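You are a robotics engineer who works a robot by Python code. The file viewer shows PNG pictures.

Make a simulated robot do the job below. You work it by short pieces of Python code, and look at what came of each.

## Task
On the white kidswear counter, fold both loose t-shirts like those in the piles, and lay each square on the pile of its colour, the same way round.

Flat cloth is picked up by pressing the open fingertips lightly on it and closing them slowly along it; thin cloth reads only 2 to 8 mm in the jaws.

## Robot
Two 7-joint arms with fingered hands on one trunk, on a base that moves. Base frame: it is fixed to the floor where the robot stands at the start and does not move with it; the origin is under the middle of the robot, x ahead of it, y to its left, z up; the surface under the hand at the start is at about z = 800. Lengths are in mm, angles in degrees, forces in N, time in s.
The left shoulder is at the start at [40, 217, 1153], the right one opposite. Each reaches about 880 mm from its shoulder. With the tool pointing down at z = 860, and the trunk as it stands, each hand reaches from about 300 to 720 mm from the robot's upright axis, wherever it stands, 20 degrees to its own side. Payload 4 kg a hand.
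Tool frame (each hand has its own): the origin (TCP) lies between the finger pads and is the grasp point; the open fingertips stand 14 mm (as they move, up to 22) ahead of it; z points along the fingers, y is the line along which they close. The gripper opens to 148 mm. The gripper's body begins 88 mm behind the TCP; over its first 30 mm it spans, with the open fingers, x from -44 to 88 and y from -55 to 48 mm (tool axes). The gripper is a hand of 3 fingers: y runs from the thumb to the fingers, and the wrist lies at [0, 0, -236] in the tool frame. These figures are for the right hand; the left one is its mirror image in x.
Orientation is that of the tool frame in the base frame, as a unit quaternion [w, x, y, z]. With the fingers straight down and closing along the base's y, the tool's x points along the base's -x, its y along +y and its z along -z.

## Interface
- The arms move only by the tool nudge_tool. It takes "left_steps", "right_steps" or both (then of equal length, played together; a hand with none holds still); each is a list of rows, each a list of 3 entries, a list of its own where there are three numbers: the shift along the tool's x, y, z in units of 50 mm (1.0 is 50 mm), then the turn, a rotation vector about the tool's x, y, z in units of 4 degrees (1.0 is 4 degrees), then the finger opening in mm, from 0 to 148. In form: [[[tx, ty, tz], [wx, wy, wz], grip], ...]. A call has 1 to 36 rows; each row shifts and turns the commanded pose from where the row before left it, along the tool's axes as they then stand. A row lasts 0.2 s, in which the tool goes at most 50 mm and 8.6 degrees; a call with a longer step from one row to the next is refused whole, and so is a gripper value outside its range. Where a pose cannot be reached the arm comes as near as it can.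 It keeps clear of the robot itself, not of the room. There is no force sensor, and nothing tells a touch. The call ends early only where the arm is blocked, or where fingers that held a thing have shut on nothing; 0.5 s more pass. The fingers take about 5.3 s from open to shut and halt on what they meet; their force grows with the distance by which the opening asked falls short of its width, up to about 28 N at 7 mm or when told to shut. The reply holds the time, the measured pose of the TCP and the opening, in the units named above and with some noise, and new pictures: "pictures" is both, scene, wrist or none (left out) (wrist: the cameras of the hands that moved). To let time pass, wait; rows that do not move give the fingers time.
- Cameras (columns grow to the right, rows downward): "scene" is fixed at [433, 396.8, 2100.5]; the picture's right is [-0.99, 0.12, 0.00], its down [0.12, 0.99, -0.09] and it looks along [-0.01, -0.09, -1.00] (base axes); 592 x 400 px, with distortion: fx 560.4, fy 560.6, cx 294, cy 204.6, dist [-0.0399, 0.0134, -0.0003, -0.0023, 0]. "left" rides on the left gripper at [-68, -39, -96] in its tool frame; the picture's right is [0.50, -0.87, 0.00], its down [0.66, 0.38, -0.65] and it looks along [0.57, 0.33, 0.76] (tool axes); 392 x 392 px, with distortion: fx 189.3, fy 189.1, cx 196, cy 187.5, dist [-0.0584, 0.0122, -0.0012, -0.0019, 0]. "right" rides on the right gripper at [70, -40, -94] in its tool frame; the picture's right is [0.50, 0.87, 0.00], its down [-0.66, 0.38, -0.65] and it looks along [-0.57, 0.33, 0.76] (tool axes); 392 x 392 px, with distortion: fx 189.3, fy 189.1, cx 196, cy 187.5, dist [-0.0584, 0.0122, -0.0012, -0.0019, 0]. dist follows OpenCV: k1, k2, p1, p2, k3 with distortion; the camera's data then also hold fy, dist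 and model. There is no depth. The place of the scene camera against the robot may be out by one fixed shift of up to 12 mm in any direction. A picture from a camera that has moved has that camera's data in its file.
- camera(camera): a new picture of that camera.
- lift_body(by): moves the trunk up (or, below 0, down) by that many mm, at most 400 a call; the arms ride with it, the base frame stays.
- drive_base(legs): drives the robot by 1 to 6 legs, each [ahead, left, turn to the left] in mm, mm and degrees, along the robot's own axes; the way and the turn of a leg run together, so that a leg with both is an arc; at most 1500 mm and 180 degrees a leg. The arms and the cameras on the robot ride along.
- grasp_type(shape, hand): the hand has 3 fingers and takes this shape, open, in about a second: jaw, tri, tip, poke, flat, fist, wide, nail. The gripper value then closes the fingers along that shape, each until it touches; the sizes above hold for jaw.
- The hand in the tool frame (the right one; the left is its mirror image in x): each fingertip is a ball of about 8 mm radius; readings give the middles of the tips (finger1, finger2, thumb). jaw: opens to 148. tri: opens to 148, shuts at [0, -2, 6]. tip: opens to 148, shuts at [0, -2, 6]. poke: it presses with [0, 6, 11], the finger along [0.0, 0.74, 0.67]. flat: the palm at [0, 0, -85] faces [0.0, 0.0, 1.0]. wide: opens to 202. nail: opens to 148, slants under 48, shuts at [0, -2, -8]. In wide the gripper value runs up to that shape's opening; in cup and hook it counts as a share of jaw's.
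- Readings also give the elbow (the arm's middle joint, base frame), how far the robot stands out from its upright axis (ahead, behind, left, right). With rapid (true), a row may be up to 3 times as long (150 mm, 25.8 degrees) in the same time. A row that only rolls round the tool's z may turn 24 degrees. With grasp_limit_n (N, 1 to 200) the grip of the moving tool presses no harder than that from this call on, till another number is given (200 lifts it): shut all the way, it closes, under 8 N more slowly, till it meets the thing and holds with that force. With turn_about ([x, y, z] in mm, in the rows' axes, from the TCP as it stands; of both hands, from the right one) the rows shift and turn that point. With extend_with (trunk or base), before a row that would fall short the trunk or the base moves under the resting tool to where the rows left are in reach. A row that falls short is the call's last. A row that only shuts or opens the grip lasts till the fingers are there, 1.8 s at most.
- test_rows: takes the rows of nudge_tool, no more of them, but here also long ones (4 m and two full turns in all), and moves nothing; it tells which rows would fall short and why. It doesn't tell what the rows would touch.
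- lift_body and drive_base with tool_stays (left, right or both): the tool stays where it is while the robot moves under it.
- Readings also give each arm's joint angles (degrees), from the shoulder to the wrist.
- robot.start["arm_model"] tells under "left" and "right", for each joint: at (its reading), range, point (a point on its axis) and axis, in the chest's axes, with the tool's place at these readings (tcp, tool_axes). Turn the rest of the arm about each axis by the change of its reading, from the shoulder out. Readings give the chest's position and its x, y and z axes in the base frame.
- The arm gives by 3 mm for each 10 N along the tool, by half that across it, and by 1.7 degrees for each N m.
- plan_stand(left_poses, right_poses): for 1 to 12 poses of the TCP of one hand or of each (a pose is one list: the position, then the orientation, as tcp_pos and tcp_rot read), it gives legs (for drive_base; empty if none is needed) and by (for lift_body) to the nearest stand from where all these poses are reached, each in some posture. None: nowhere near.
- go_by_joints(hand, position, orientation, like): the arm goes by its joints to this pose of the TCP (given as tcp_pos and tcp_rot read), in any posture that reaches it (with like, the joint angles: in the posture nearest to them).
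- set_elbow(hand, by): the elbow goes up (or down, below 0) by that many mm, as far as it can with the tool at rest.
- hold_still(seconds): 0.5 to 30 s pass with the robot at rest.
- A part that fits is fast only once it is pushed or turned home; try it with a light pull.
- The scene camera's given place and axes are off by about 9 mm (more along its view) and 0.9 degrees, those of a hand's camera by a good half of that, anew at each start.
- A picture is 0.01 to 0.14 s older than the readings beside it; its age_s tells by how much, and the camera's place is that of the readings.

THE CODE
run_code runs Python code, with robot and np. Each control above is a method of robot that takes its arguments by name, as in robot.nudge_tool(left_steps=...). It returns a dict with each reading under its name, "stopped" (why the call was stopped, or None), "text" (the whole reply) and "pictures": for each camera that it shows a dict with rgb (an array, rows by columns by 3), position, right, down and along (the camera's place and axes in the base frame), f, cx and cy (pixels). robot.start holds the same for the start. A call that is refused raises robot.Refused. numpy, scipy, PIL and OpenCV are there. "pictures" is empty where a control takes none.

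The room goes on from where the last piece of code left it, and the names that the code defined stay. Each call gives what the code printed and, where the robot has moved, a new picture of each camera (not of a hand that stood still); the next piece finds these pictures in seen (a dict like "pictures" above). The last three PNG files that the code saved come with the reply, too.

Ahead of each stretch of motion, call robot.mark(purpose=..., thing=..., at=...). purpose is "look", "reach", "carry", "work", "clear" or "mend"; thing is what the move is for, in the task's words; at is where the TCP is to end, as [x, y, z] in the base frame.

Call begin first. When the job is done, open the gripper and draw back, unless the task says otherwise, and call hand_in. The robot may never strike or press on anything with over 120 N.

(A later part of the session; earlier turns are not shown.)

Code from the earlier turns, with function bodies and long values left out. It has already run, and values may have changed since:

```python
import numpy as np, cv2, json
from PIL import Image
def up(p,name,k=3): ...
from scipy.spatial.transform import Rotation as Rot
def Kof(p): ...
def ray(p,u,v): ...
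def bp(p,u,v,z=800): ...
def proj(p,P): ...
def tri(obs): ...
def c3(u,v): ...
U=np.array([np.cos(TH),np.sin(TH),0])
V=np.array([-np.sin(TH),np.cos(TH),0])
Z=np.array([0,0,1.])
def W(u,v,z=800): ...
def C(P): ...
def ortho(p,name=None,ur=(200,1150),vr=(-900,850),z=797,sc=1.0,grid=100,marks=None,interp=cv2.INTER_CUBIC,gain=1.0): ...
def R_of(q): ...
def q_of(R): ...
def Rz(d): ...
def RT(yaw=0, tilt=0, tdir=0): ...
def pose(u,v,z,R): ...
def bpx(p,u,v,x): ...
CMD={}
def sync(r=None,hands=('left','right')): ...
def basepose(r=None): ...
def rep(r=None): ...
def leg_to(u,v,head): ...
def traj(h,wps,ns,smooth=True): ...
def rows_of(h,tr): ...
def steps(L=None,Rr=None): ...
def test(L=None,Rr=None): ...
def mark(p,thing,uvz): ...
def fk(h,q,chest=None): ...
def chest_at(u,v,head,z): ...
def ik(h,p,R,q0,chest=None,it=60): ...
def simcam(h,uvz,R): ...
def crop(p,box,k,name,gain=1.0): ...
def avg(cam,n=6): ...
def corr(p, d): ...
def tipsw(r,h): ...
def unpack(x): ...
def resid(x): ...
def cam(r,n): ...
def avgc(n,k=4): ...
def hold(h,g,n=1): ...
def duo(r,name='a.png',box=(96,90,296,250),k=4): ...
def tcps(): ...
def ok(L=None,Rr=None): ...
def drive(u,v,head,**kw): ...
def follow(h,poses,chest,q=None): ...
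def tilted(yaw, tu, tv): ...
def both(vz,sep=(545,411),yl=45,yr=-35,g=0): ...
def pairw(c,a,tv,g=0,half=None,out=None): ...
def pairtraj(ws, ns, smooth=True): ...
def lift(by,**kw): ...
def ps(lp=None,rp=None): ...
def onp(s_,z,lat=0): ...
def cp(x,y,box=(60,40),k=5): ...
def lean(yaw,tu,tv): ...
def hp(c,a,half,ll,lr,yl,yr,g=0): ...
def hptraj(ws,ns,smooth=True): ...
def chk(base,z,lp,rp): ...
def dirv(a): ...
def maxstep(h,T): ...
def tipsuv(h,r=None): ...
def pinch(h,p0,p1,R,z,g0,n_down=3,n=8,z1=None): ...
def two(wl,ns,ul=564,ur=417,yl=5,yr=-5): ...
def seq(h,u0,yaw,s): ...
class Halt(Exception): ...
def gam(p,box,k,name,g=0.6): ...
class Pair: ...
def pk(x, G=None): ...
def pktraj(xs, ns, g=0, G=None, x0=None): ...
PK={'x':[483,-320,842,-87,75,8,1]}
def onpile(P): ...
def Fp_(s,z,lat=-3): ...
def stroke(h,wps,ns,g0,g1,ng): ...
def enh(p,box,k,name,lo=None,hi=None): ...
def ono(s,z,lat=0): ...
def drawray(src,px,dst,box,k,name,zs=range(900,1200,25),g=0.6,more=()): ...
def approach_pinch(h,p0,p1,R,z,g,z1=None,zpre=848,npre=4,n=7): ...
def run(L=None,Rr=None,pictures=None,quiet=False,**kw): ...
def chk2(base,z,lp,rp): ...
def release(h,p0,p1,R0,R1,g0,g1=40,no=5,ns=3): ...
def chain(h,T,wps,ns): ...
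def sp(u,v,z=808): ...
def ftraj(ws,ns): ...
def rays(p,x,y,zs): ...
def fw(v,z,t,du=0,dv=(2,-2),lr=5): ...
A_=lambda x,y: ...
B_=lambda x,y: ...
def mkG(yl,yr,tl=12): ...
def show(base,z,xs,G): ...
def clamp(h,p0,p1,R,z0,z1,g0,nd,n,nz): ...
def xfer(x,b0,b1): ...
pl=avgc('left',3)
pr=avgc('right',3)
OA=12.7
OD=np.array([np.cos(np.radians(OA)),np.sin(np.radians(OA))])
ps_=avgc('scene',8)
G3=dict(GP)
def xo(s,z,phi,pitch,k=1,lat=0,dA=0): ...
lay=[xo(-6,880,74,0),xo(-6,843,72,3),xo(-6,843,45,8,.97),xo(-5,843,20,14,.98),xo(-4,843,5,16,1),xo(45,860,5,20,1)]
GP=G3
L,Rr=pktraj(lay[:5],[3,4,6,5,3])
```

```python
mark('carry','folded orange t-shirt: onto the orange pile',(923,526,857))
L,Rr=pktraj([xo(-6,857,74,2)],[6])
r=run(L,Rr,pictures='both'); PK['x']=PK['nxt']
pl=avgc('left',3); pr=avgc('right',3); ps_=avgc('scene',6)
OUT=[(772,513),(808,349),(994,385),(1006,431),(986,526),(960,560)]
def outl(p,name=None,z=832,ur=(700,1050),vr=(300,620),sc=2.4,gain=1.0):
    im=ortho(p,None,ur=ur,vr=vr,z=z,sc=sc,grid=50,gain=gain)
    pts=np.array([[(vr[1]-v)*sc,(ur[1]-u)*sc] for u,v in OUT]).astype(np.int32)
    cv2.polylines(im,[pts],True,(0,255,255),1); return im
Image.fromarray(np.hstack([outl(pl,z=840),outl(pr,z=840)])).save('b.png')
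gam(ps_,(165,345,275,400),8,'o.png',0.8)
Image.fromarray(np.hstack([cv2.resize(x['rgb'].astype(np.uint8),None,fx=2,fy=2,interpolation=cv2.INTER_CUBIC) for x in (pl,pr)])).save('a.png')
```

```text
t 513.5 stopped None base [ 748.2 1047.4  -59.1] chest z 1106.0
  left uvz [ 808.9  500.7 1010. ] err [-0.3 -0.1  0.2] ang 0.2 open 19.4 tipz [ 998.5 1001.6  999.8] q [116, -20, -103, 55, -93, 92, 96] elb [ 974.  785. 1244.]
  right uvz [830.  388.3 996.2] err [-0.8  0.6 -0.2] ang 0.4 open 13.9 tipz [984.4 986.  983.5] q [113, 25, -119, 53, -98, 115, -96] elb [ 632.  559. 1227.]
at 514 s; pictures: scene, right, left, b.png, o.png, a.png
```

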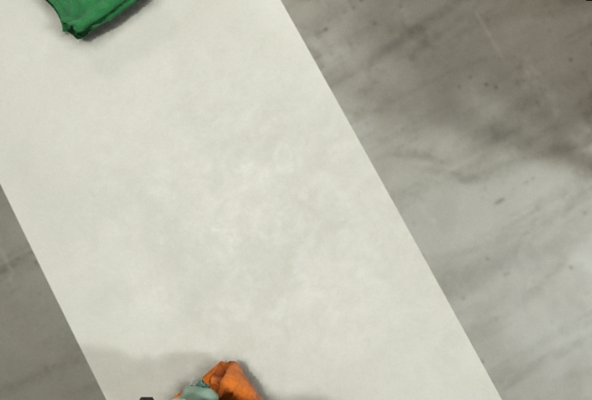

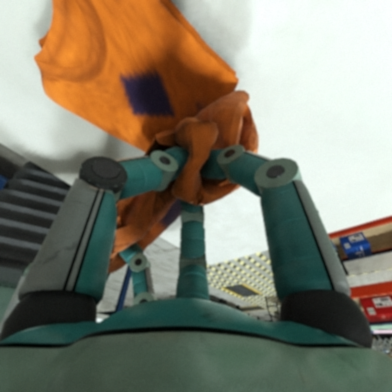

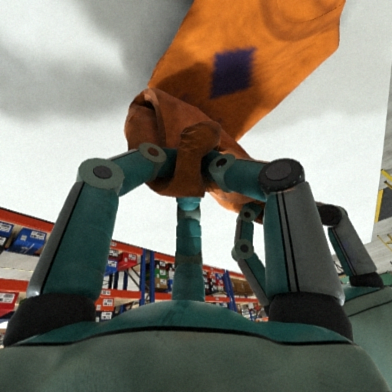

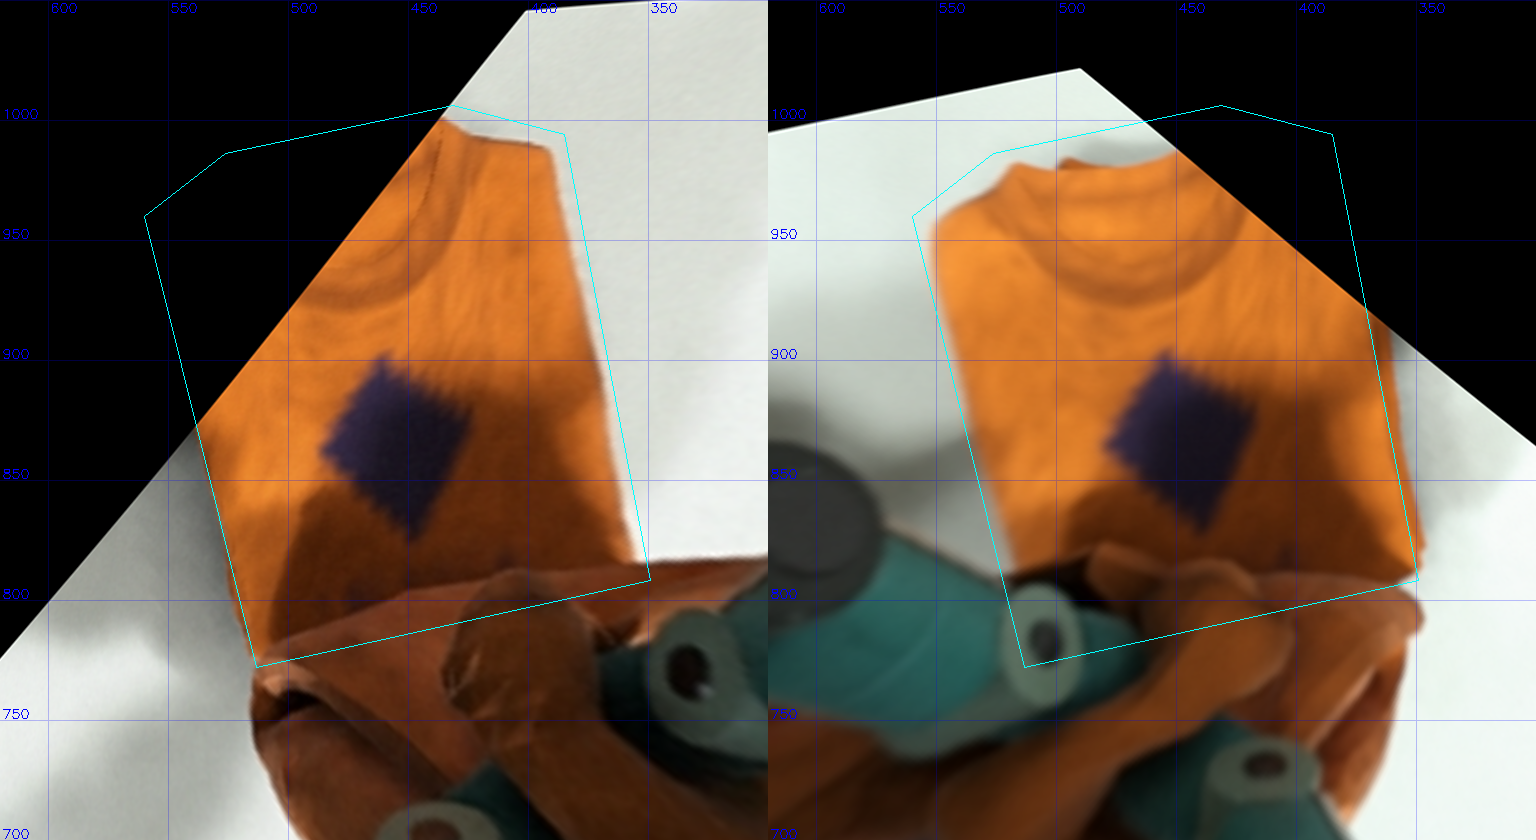

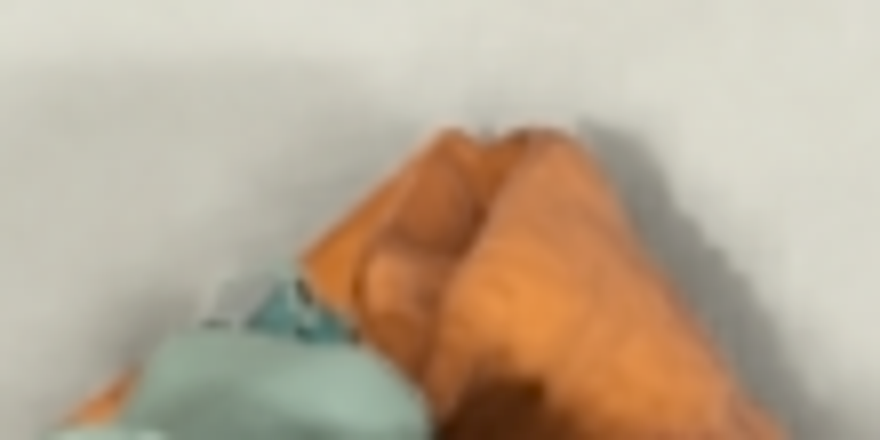

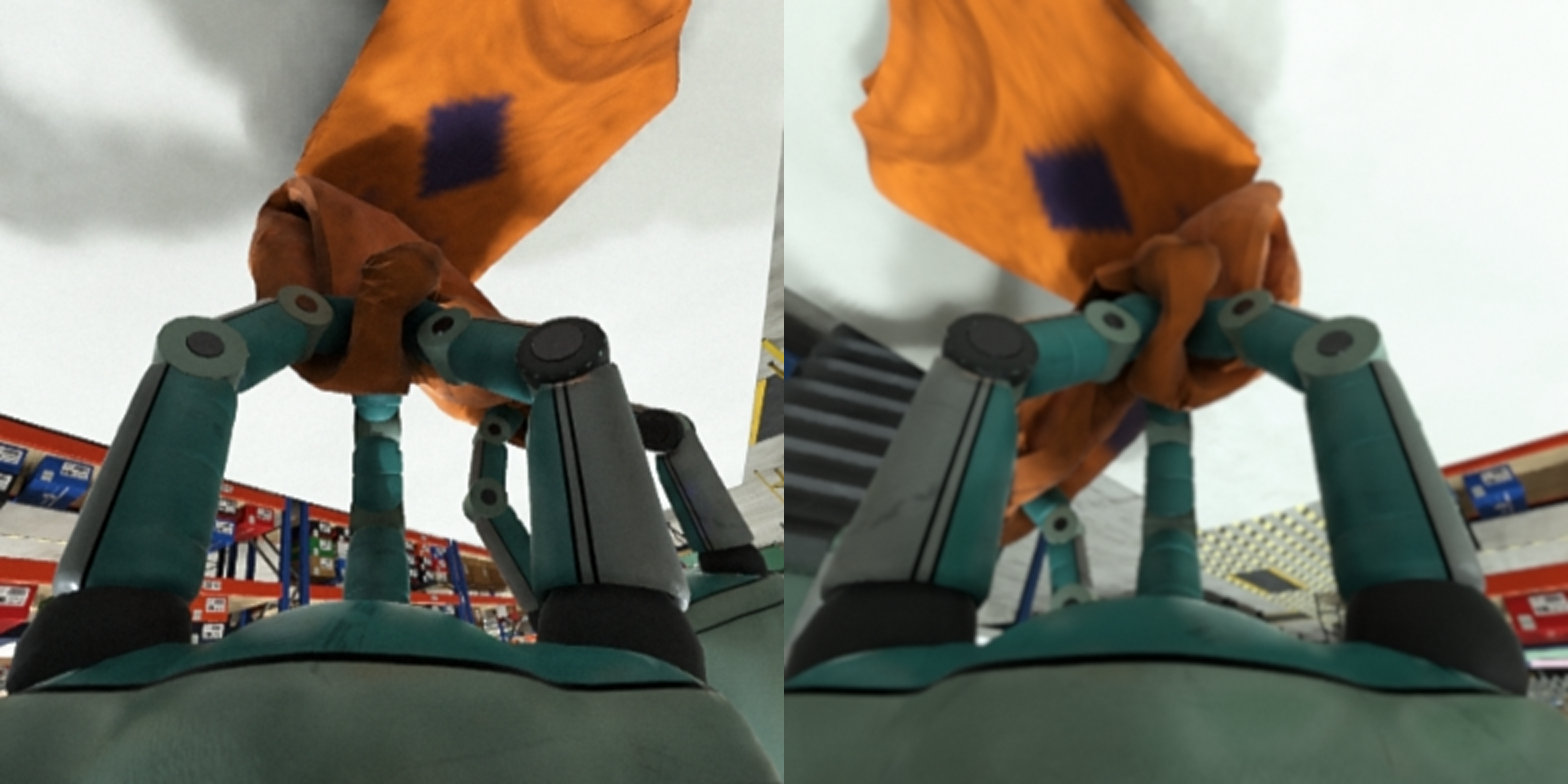

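```python
L,Rr=pktraj([xo(-4,842,69,4),xo(-4,842,45,8,.98),xo(-4,842,24,13,.99)],[3,6,5])
print(ok(L,Rr),maxstep('left',L))
r=run(L,Rr,pictures='both'); PK['x']=PK['nxt']
pl=avgc('left',3); pr=avgc('right',3); ps_=avgc('scene',6)
Image.fromarray(np.hstack([outl(pl,z=840),outl(pr,z=840)])).save('b.png')
gam(ps_,(165,345,275,400),8,'o.png',0.8)
Image.fromarray(np.hstack([cv2.resize(x['rgb'].astype(np.uint8),None,fx=2,fy=2,interpolation=cv2.INTER_CUBIC) for x in (pl,pr)])).save('a.png')
```

```text
OK (np.float64(12.4), np.float64(1.1))
t 517.0 stopped None base [ 748.2 1047.4  -59.1] chest z 1106.0
  left uvz [908.2 523.7 906.2] err [-0.5  0.5  0.2] ang 0.3 open 19.2 tipz [894.9 897.7 897.8] q [110, -13, -114, 71, -102, 85, 104] elb [1032.  783. 1212.]
  right uvz [921.6 408.5 900.5] err [-0.1  0.2  0.1] ang 0.2 open 13.8 tipz [887.6 889.2 889.4] q [99, 22, -108, 52, -93, 98, -84] elb [ 664.  548. 1154.]
at 517 s; pictures: scene, right, left, b.png, o.png, a.png
```

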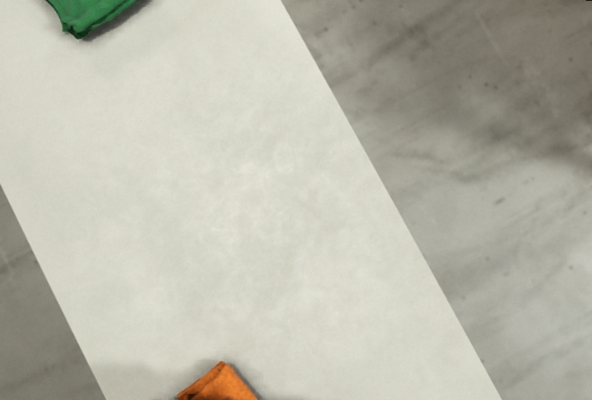

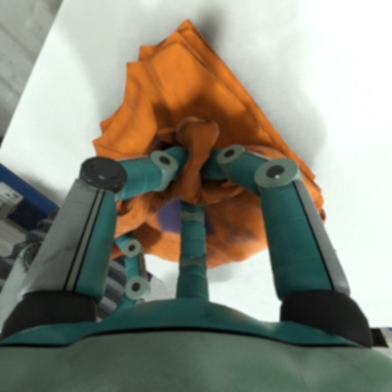

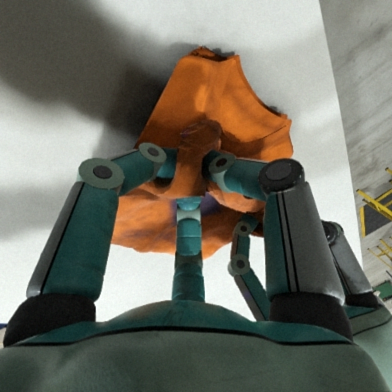

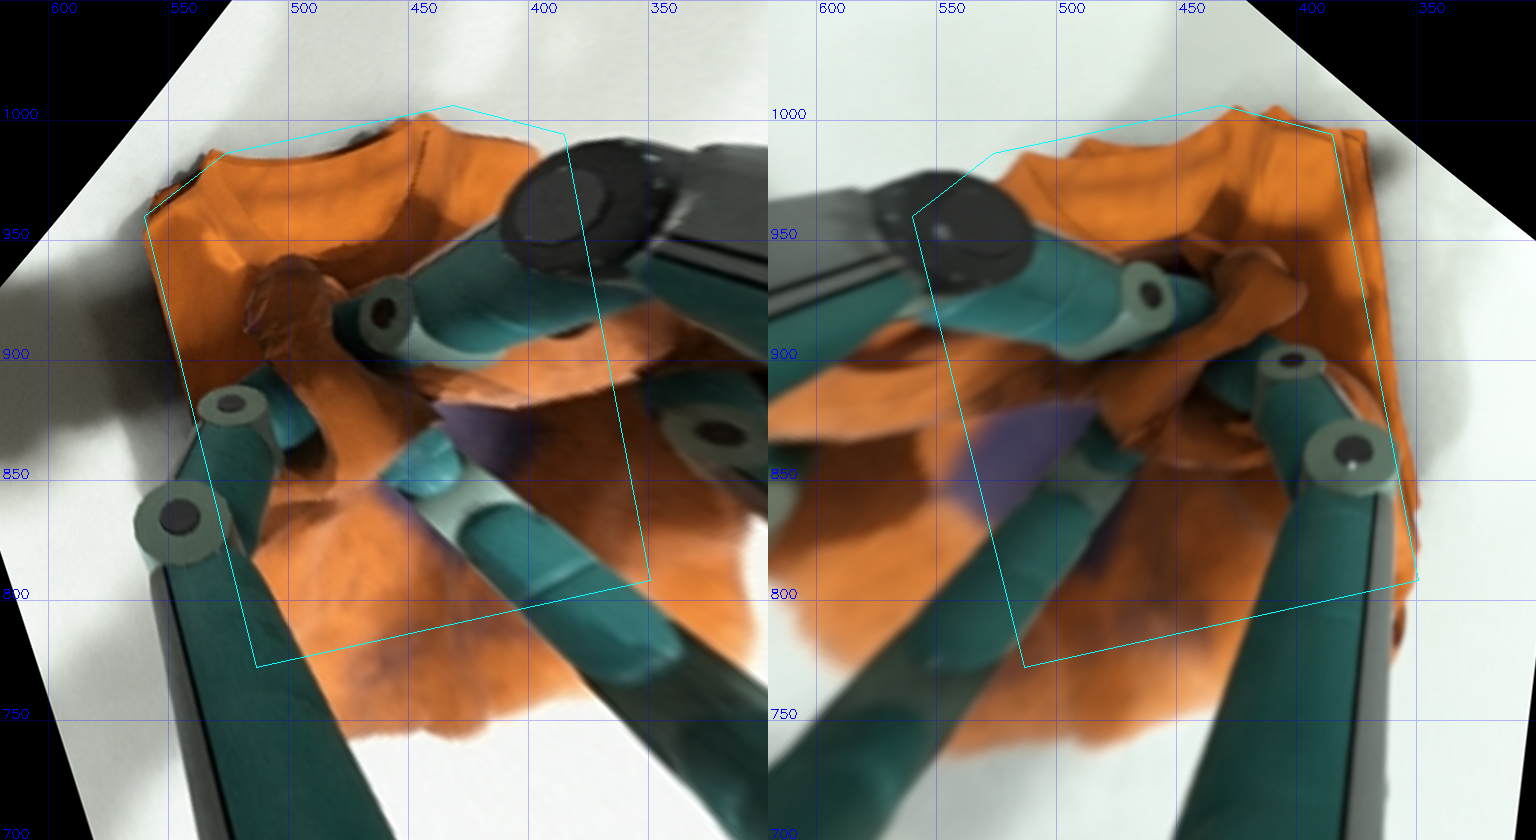

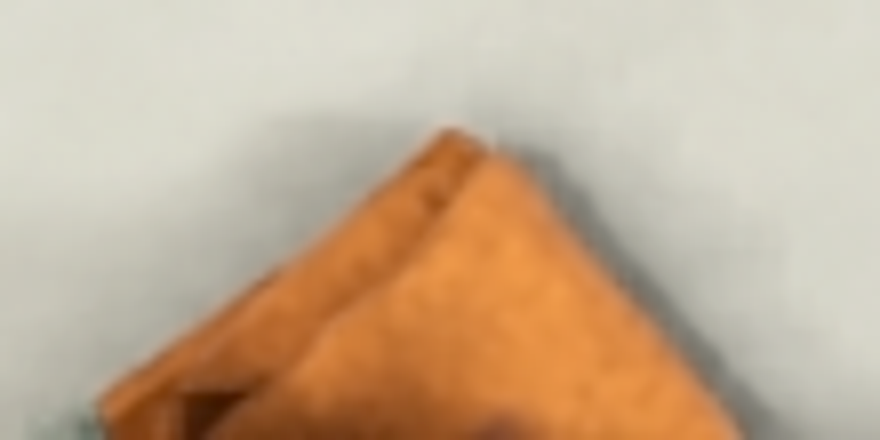

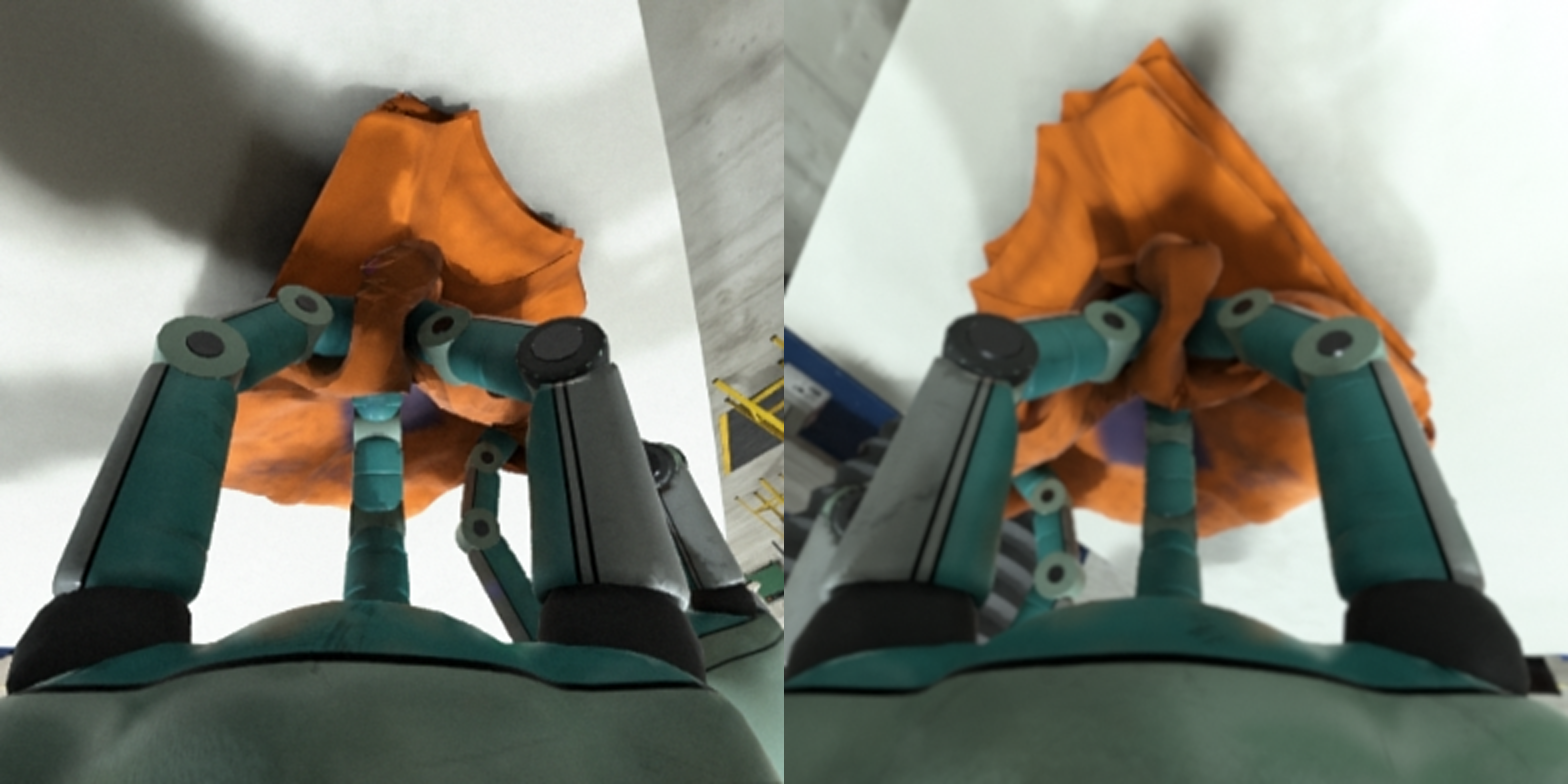

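```python
print('packet corner',np.round(C(bp(ps_,227.5,364,850))),'edge',np.round(C(bp(ps_,165+740/8,345+435/8,848))),'pile',np.round(C(bp(ps_,221.2,361.3,828))))
L,Rr=pktraj([xo(-2,843,5,16,1.0)],[6])
r=run(L,Rr,pictures='both'); PK['x']=PK['nxt']
pl=avgc('left',3); pr=avgc('right',3); ps_=avgc('scene',6)
Image.fromarray(np.hstack([outl(pl,z=845),outl(pr,z=845)])).save('b.png')
gam(ps_,(165,345,275,400),8,'o.png',0.8)
Image.fromarray(np.hstack([cv2.resize(x['rgb'].astype(np.uint8),None,fx=2,fy=2,interpolation=cv2.INTER_CUBIC) for x in (pl,pr)])).save('a.png')
```

```text
packet corner [793. 350. 850.] edge [772. 449. 848.] pile [807. 341. 828.]
t 518.9 stopped None base [ 748.1 1047.5  -59.1] chest z 1106.2
  left uvz [923.2 526.7 860.6] err [-1.7 -0.2  3.7] ang 0.5 open 19.4 tipz [849.3 851.  852.7] q [105, -13, -118, 71, -105, 83, 106] elb [1032.  776. 1185.]
  right uvz [934.9 411.  863.9] err [-1.7 -0.6  8.3] ang 0.3 open 13.9 tipz [850.5 853.1 854.4] q [94, 22, -105, 51, -92, 92, -82] elb [ 666.  547. 1126.]
at 521 s; pictures: scene, right, left, b.png, o.png, a.png
```

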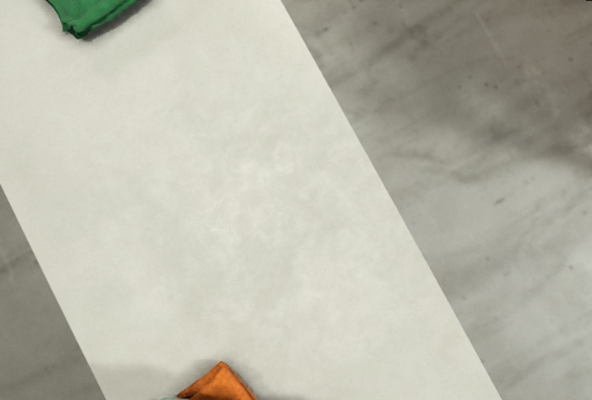

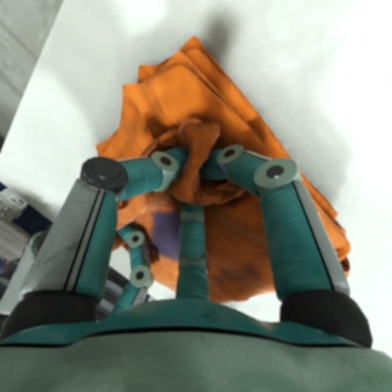

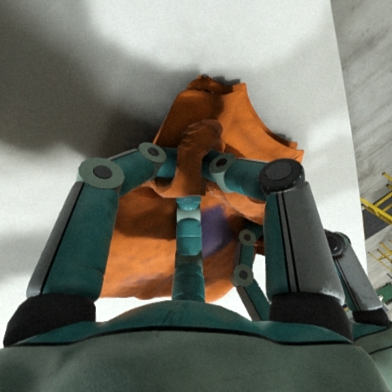

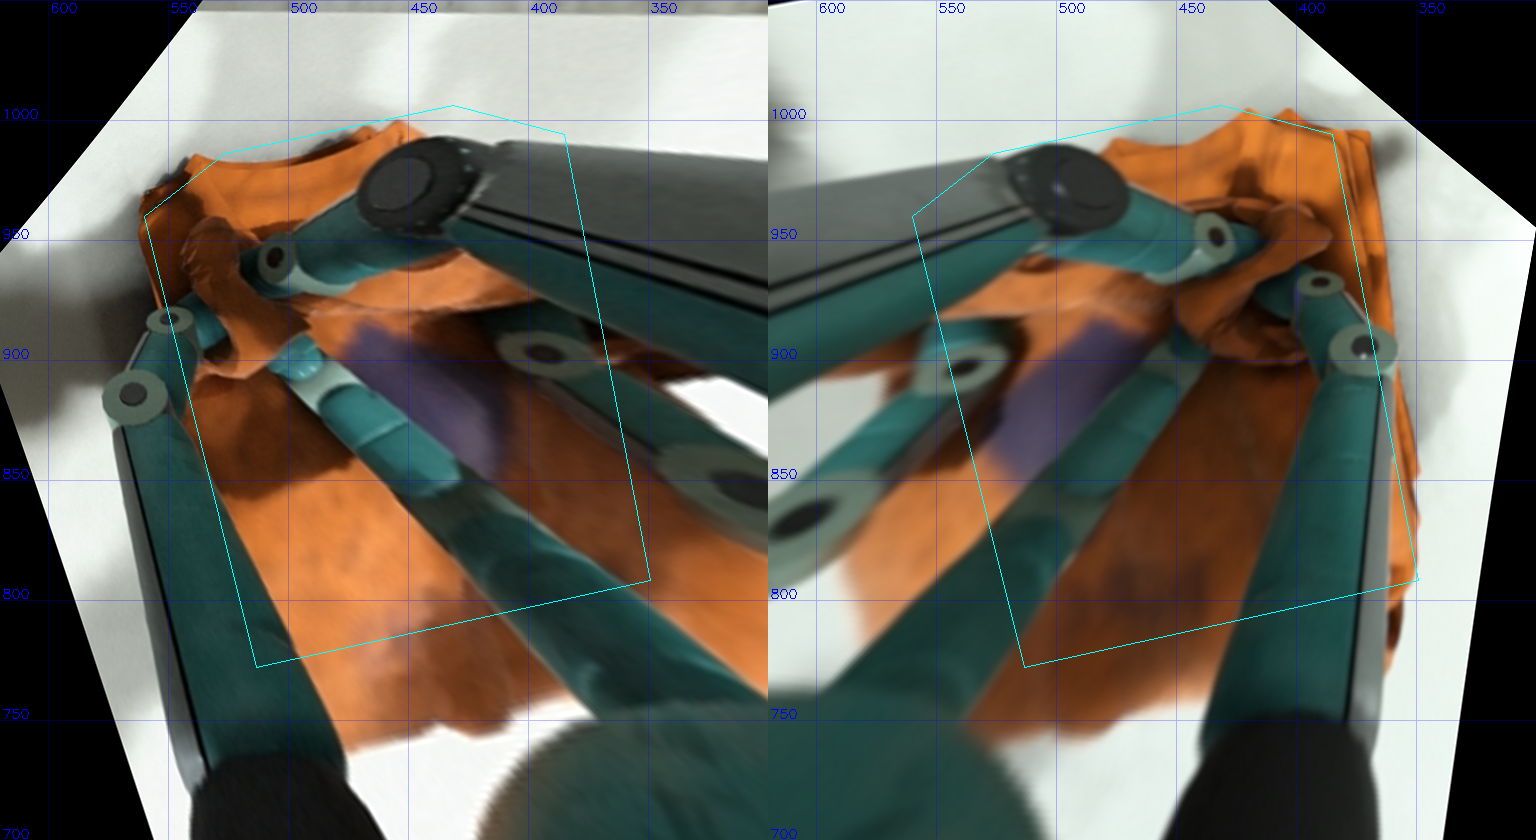

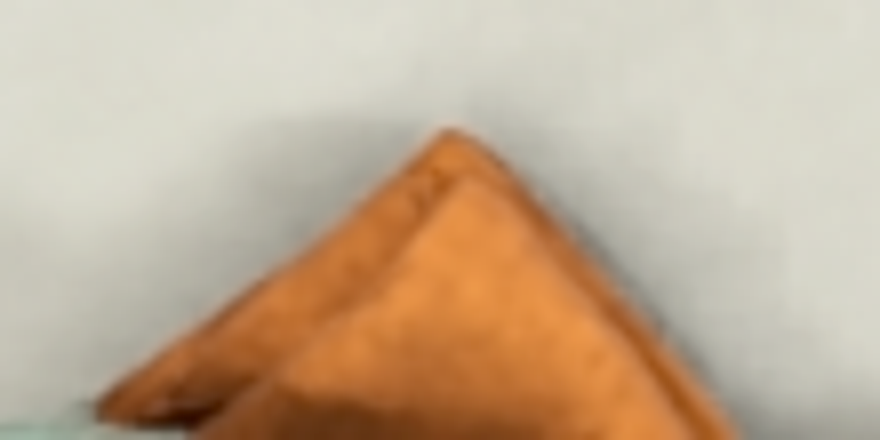

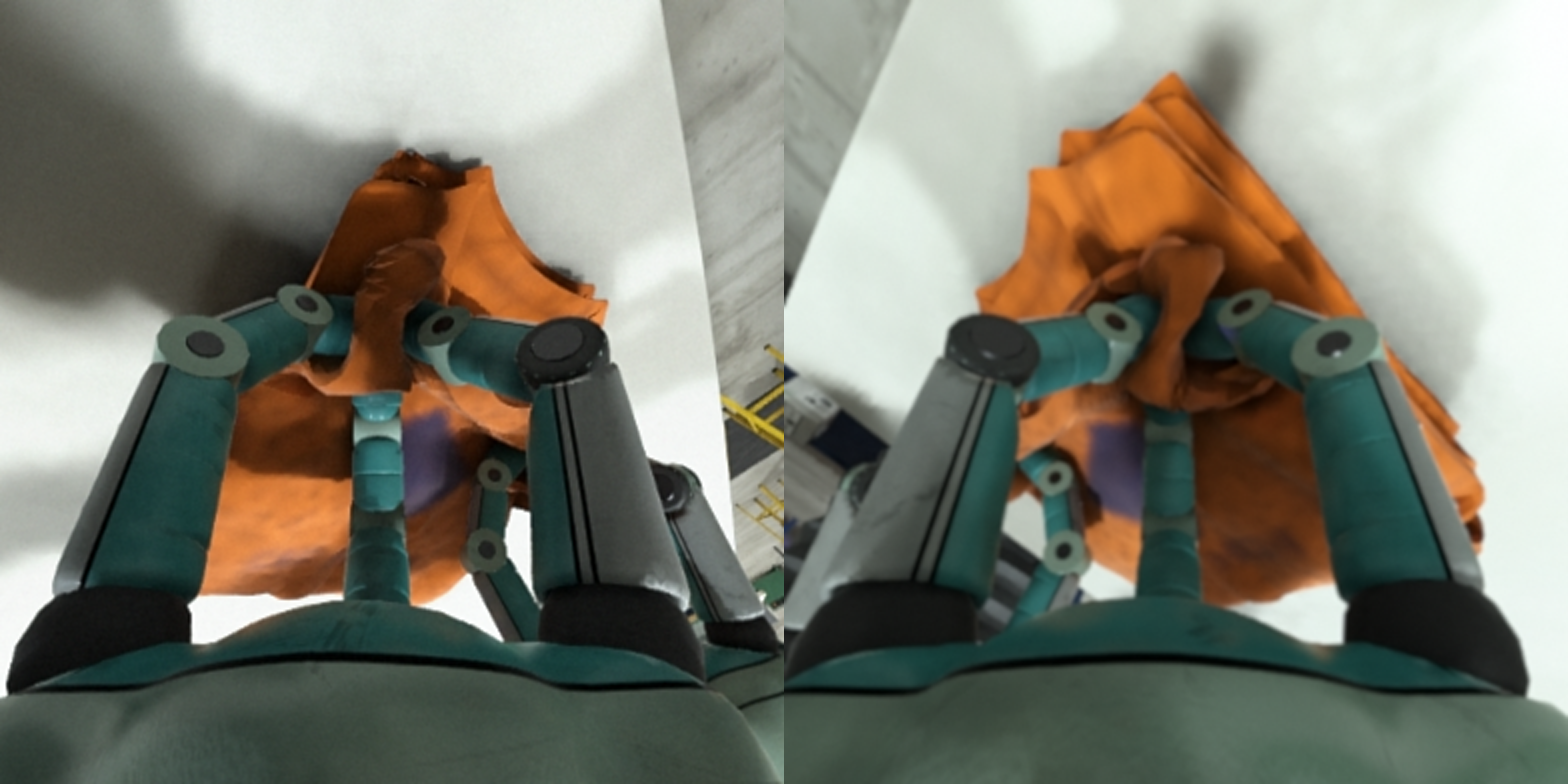

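```python
print('packet corner',np.round(C(bp(ps_,223.8,367.3,850))))
def Rs_(pitch): 
    q=pk(xo(0,843,5,pitch)); return q[0][1],q[1][1]
R20=Rs_(20); R14=Rs_(12)
mark('clear','orange t-shirt: let go on the pile',ono(205,935,82))
L=stroke('left',[(ono(160,866,64),CMD['left'][1],0),(ono(180,871,77),R20[0],0),(ono(200,880,81),R20[0],0),(ono(208,935,84),R14[0],0)],[2,5,3,4],19,56,7)
Rr=stroke('right',[(ono(146,868,-55),CMD['right'][1],0),(ono(168,872,-69),R20[1],0),(ono(190,881,-73),R20[1],0),(ono(196,935,-74),R14[1],0)],[2,5,3,4],14,56,7)
print(ok(L,Rr))
r=run(L,Rr,pictures='both')
pl=avgc('left',3); pr=avgc('right',3); ps_=avgc('scene',6)
Image.fromarray(np.hstack([outl(pl,z=850),outl(pr,z=850)])).save('b.png')
gam(ps_,(165,345,275,400),8,'o.png',0.8)
Image.fromarray(np.hstack([cv2.resize(x['rgb'].astype(np.uint8),None,fx=2,fy=2,interpolation=cv2.INTER_CUBIC) for x in (pl,pr)])).save('a.png')
```

```text
packet corner [803. 352. 850.]
['right hand would fall short: row 13, 14 (row 13: the arm is stretched; short by 15.0 mm and 2.0 degrees; no clear posture reaches the last pose from here; it does with th']
Traceback (most recent call last):
  File "code192", line 9, in <module>
    r=run(L,Rr,pictures='both')
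  File "code141", line 5, in run
    if o!='OK': raise Halt('not run: '+str(o))
                ^^^^^^^^^^^^^^^^^^^^^^^^^^^^^^
Halt: not run: ['right hand would fall short: row 13, 14 (row 13: the arm is stretched; short by 15.0 mm and 2.0 degrees; no clear posture reaches the last pose from here; it does with th']
at 521 s; pictures: scene
```

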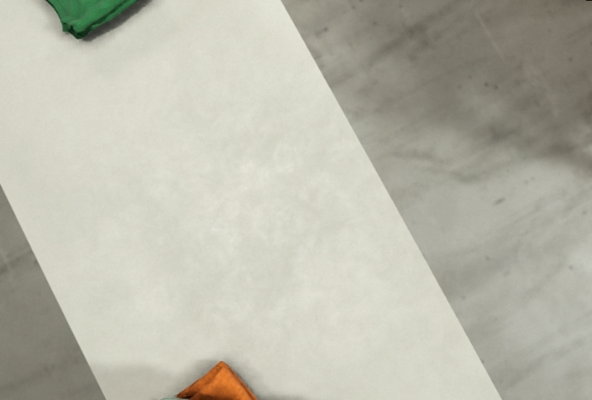

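```python
def lean(R,deg,az):  # lean fingers further toward counter azimuth az
    d=np.cos(np.radians(az))*U+np.sin(np.radians(az))*V
    return Rot.from_rotvec(np.cross(-Z,d)*np.radians(deg)).as_matrix()@R
Rr2=lean(R20[1],5,-80); Rr3=lean(R20[1],10,-80)
L=stroke('left',[(ono(160,866,64),CMD['left'][1],0),(ono(180,871,77),R20[0],0),(ono(200,880,81),R20[0],0),(ono(206,935,88),R14[0],0)],[2,5,3,4],19,56,7)
Rr=stroke('right',[(ono(146,868,-55),CMD['right'][1],0),(ono(168,872,-69),lean(R20[1],2,-80),0),(ono(190,881,-73),Rr2,0),(ono(194,935,-76),Rr3,0)],[2,5,3,4],14,56,7)
print(ok(L,Rr))
r=run(L,Rr,pictures='both')
pl=avgc('left',3); pr=avgc('right',3); ps_=avgc('scene',6)
Image.fromarray(np.hstack([outl(pl,z=850),outl(pr,z=850)])).save('b.png')
gam(ps_,(165,345,275,400),8,'o.png',0.8)
Image.fromarray(np.hstack([cv2.resize(x['rgb'].astype(np.uint8),None,fx=2,fy=2,interpolation=cv2.INTER_CUBIC) for x in (pl,pr)])).save('a.png')
```

```text
OK
t 524.1 stopped None base [ 748.2 1047.4  -59.1] chest z 1106.0
  left uvz [967.7 563.6 935.5] err [0.  0.4 0.5] ang 0.2 open 54.7 tipz [914.1 922.4 928.7] q [114, 0, -113, 85, -102, 84, 105] elb [1098.  819. 1245.]
  right uvz [991.3 400.4 935.8] err [-0.6 -0.1  0.8] ang 0.1 open 55.0 tipz [921.2 914.7 931.1] q [100, 18, -103, 52, -94, 88, -77] elb [ 686.  556. 1165.]
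at 524 s; pictures: scene, right, left, b.png, o.png, a.png
```

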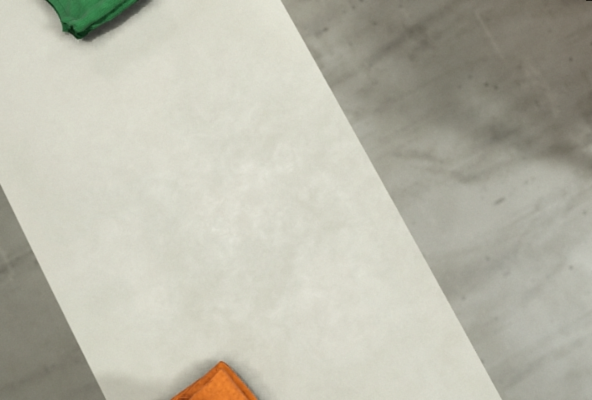

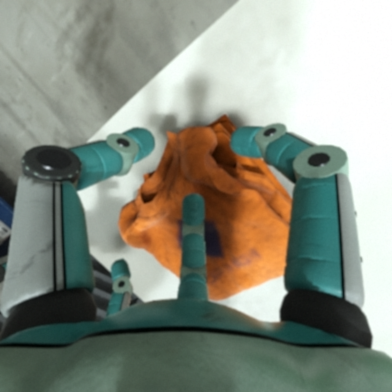

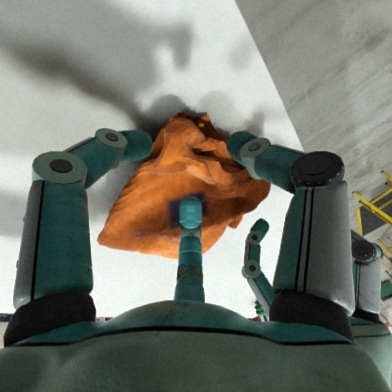

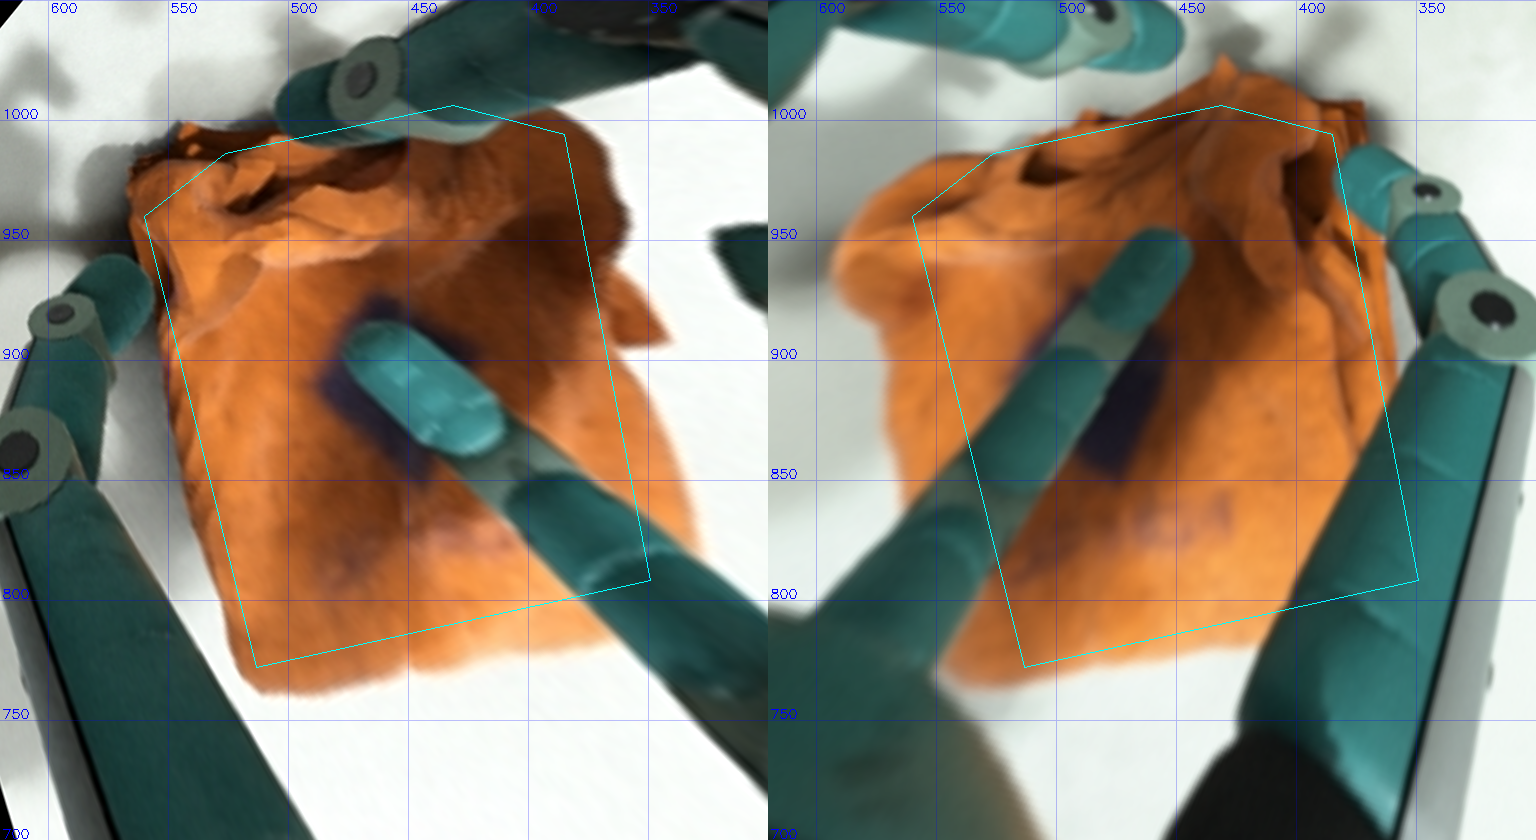

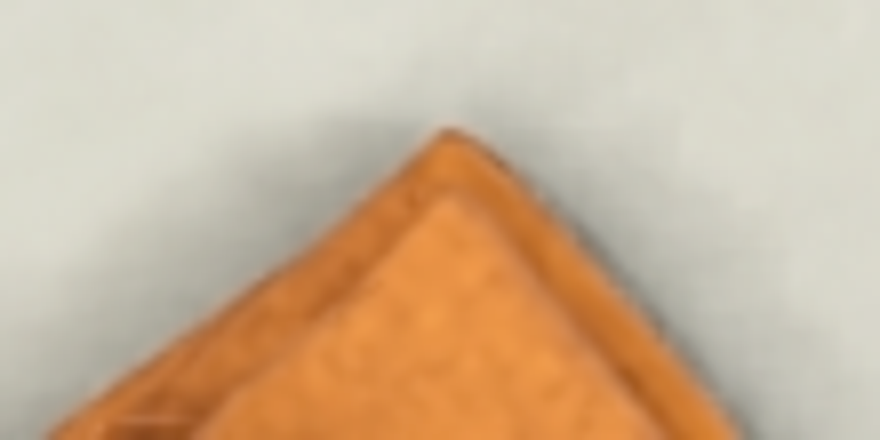

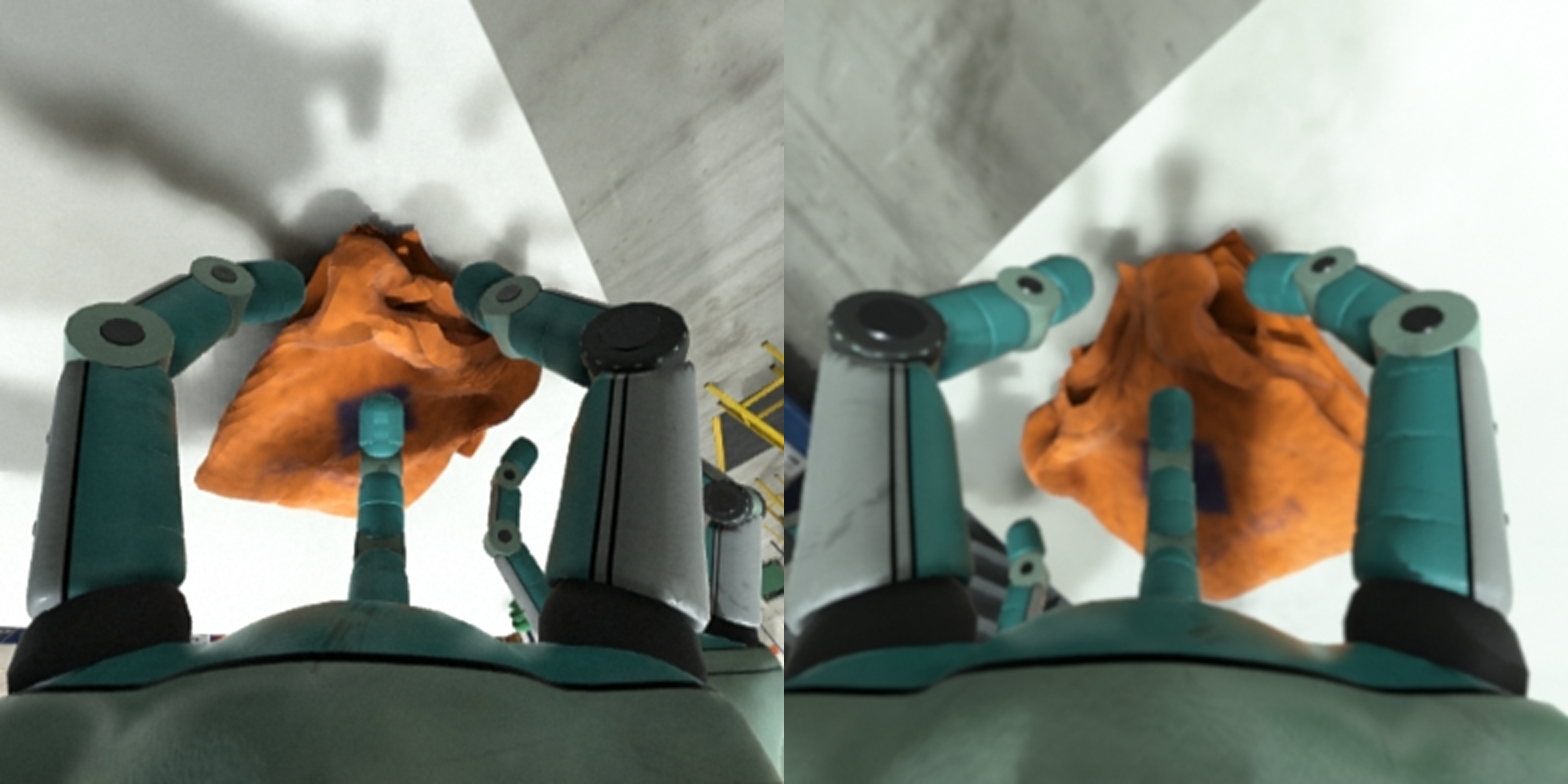

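```python
pl=avgc('left',5); pr=avgc('right',5)
gam(pl,(90,100,280,270),6,'a.png',0.75)
gam(pr,(110,105,300,305),6,'b.png',0.7)
print(C(pl['position']),C(pr['position']))
print('corner',np.round(C(bp(ps_,165+455/8,345+190/8,855))))
Image.fromarray(np.hstack([outl(pl,z=865,gain=1.1),outl(pr,z=865,gain=1.1)])).save('o.png')
```

```text
[1003.18421296  635.00744931 1028.31616286] [1020.60618557  354.29473108 1042.50531755]
corner [807. 353. 855.]
at 524 s; pictures: a.png, b.png, o.png
```

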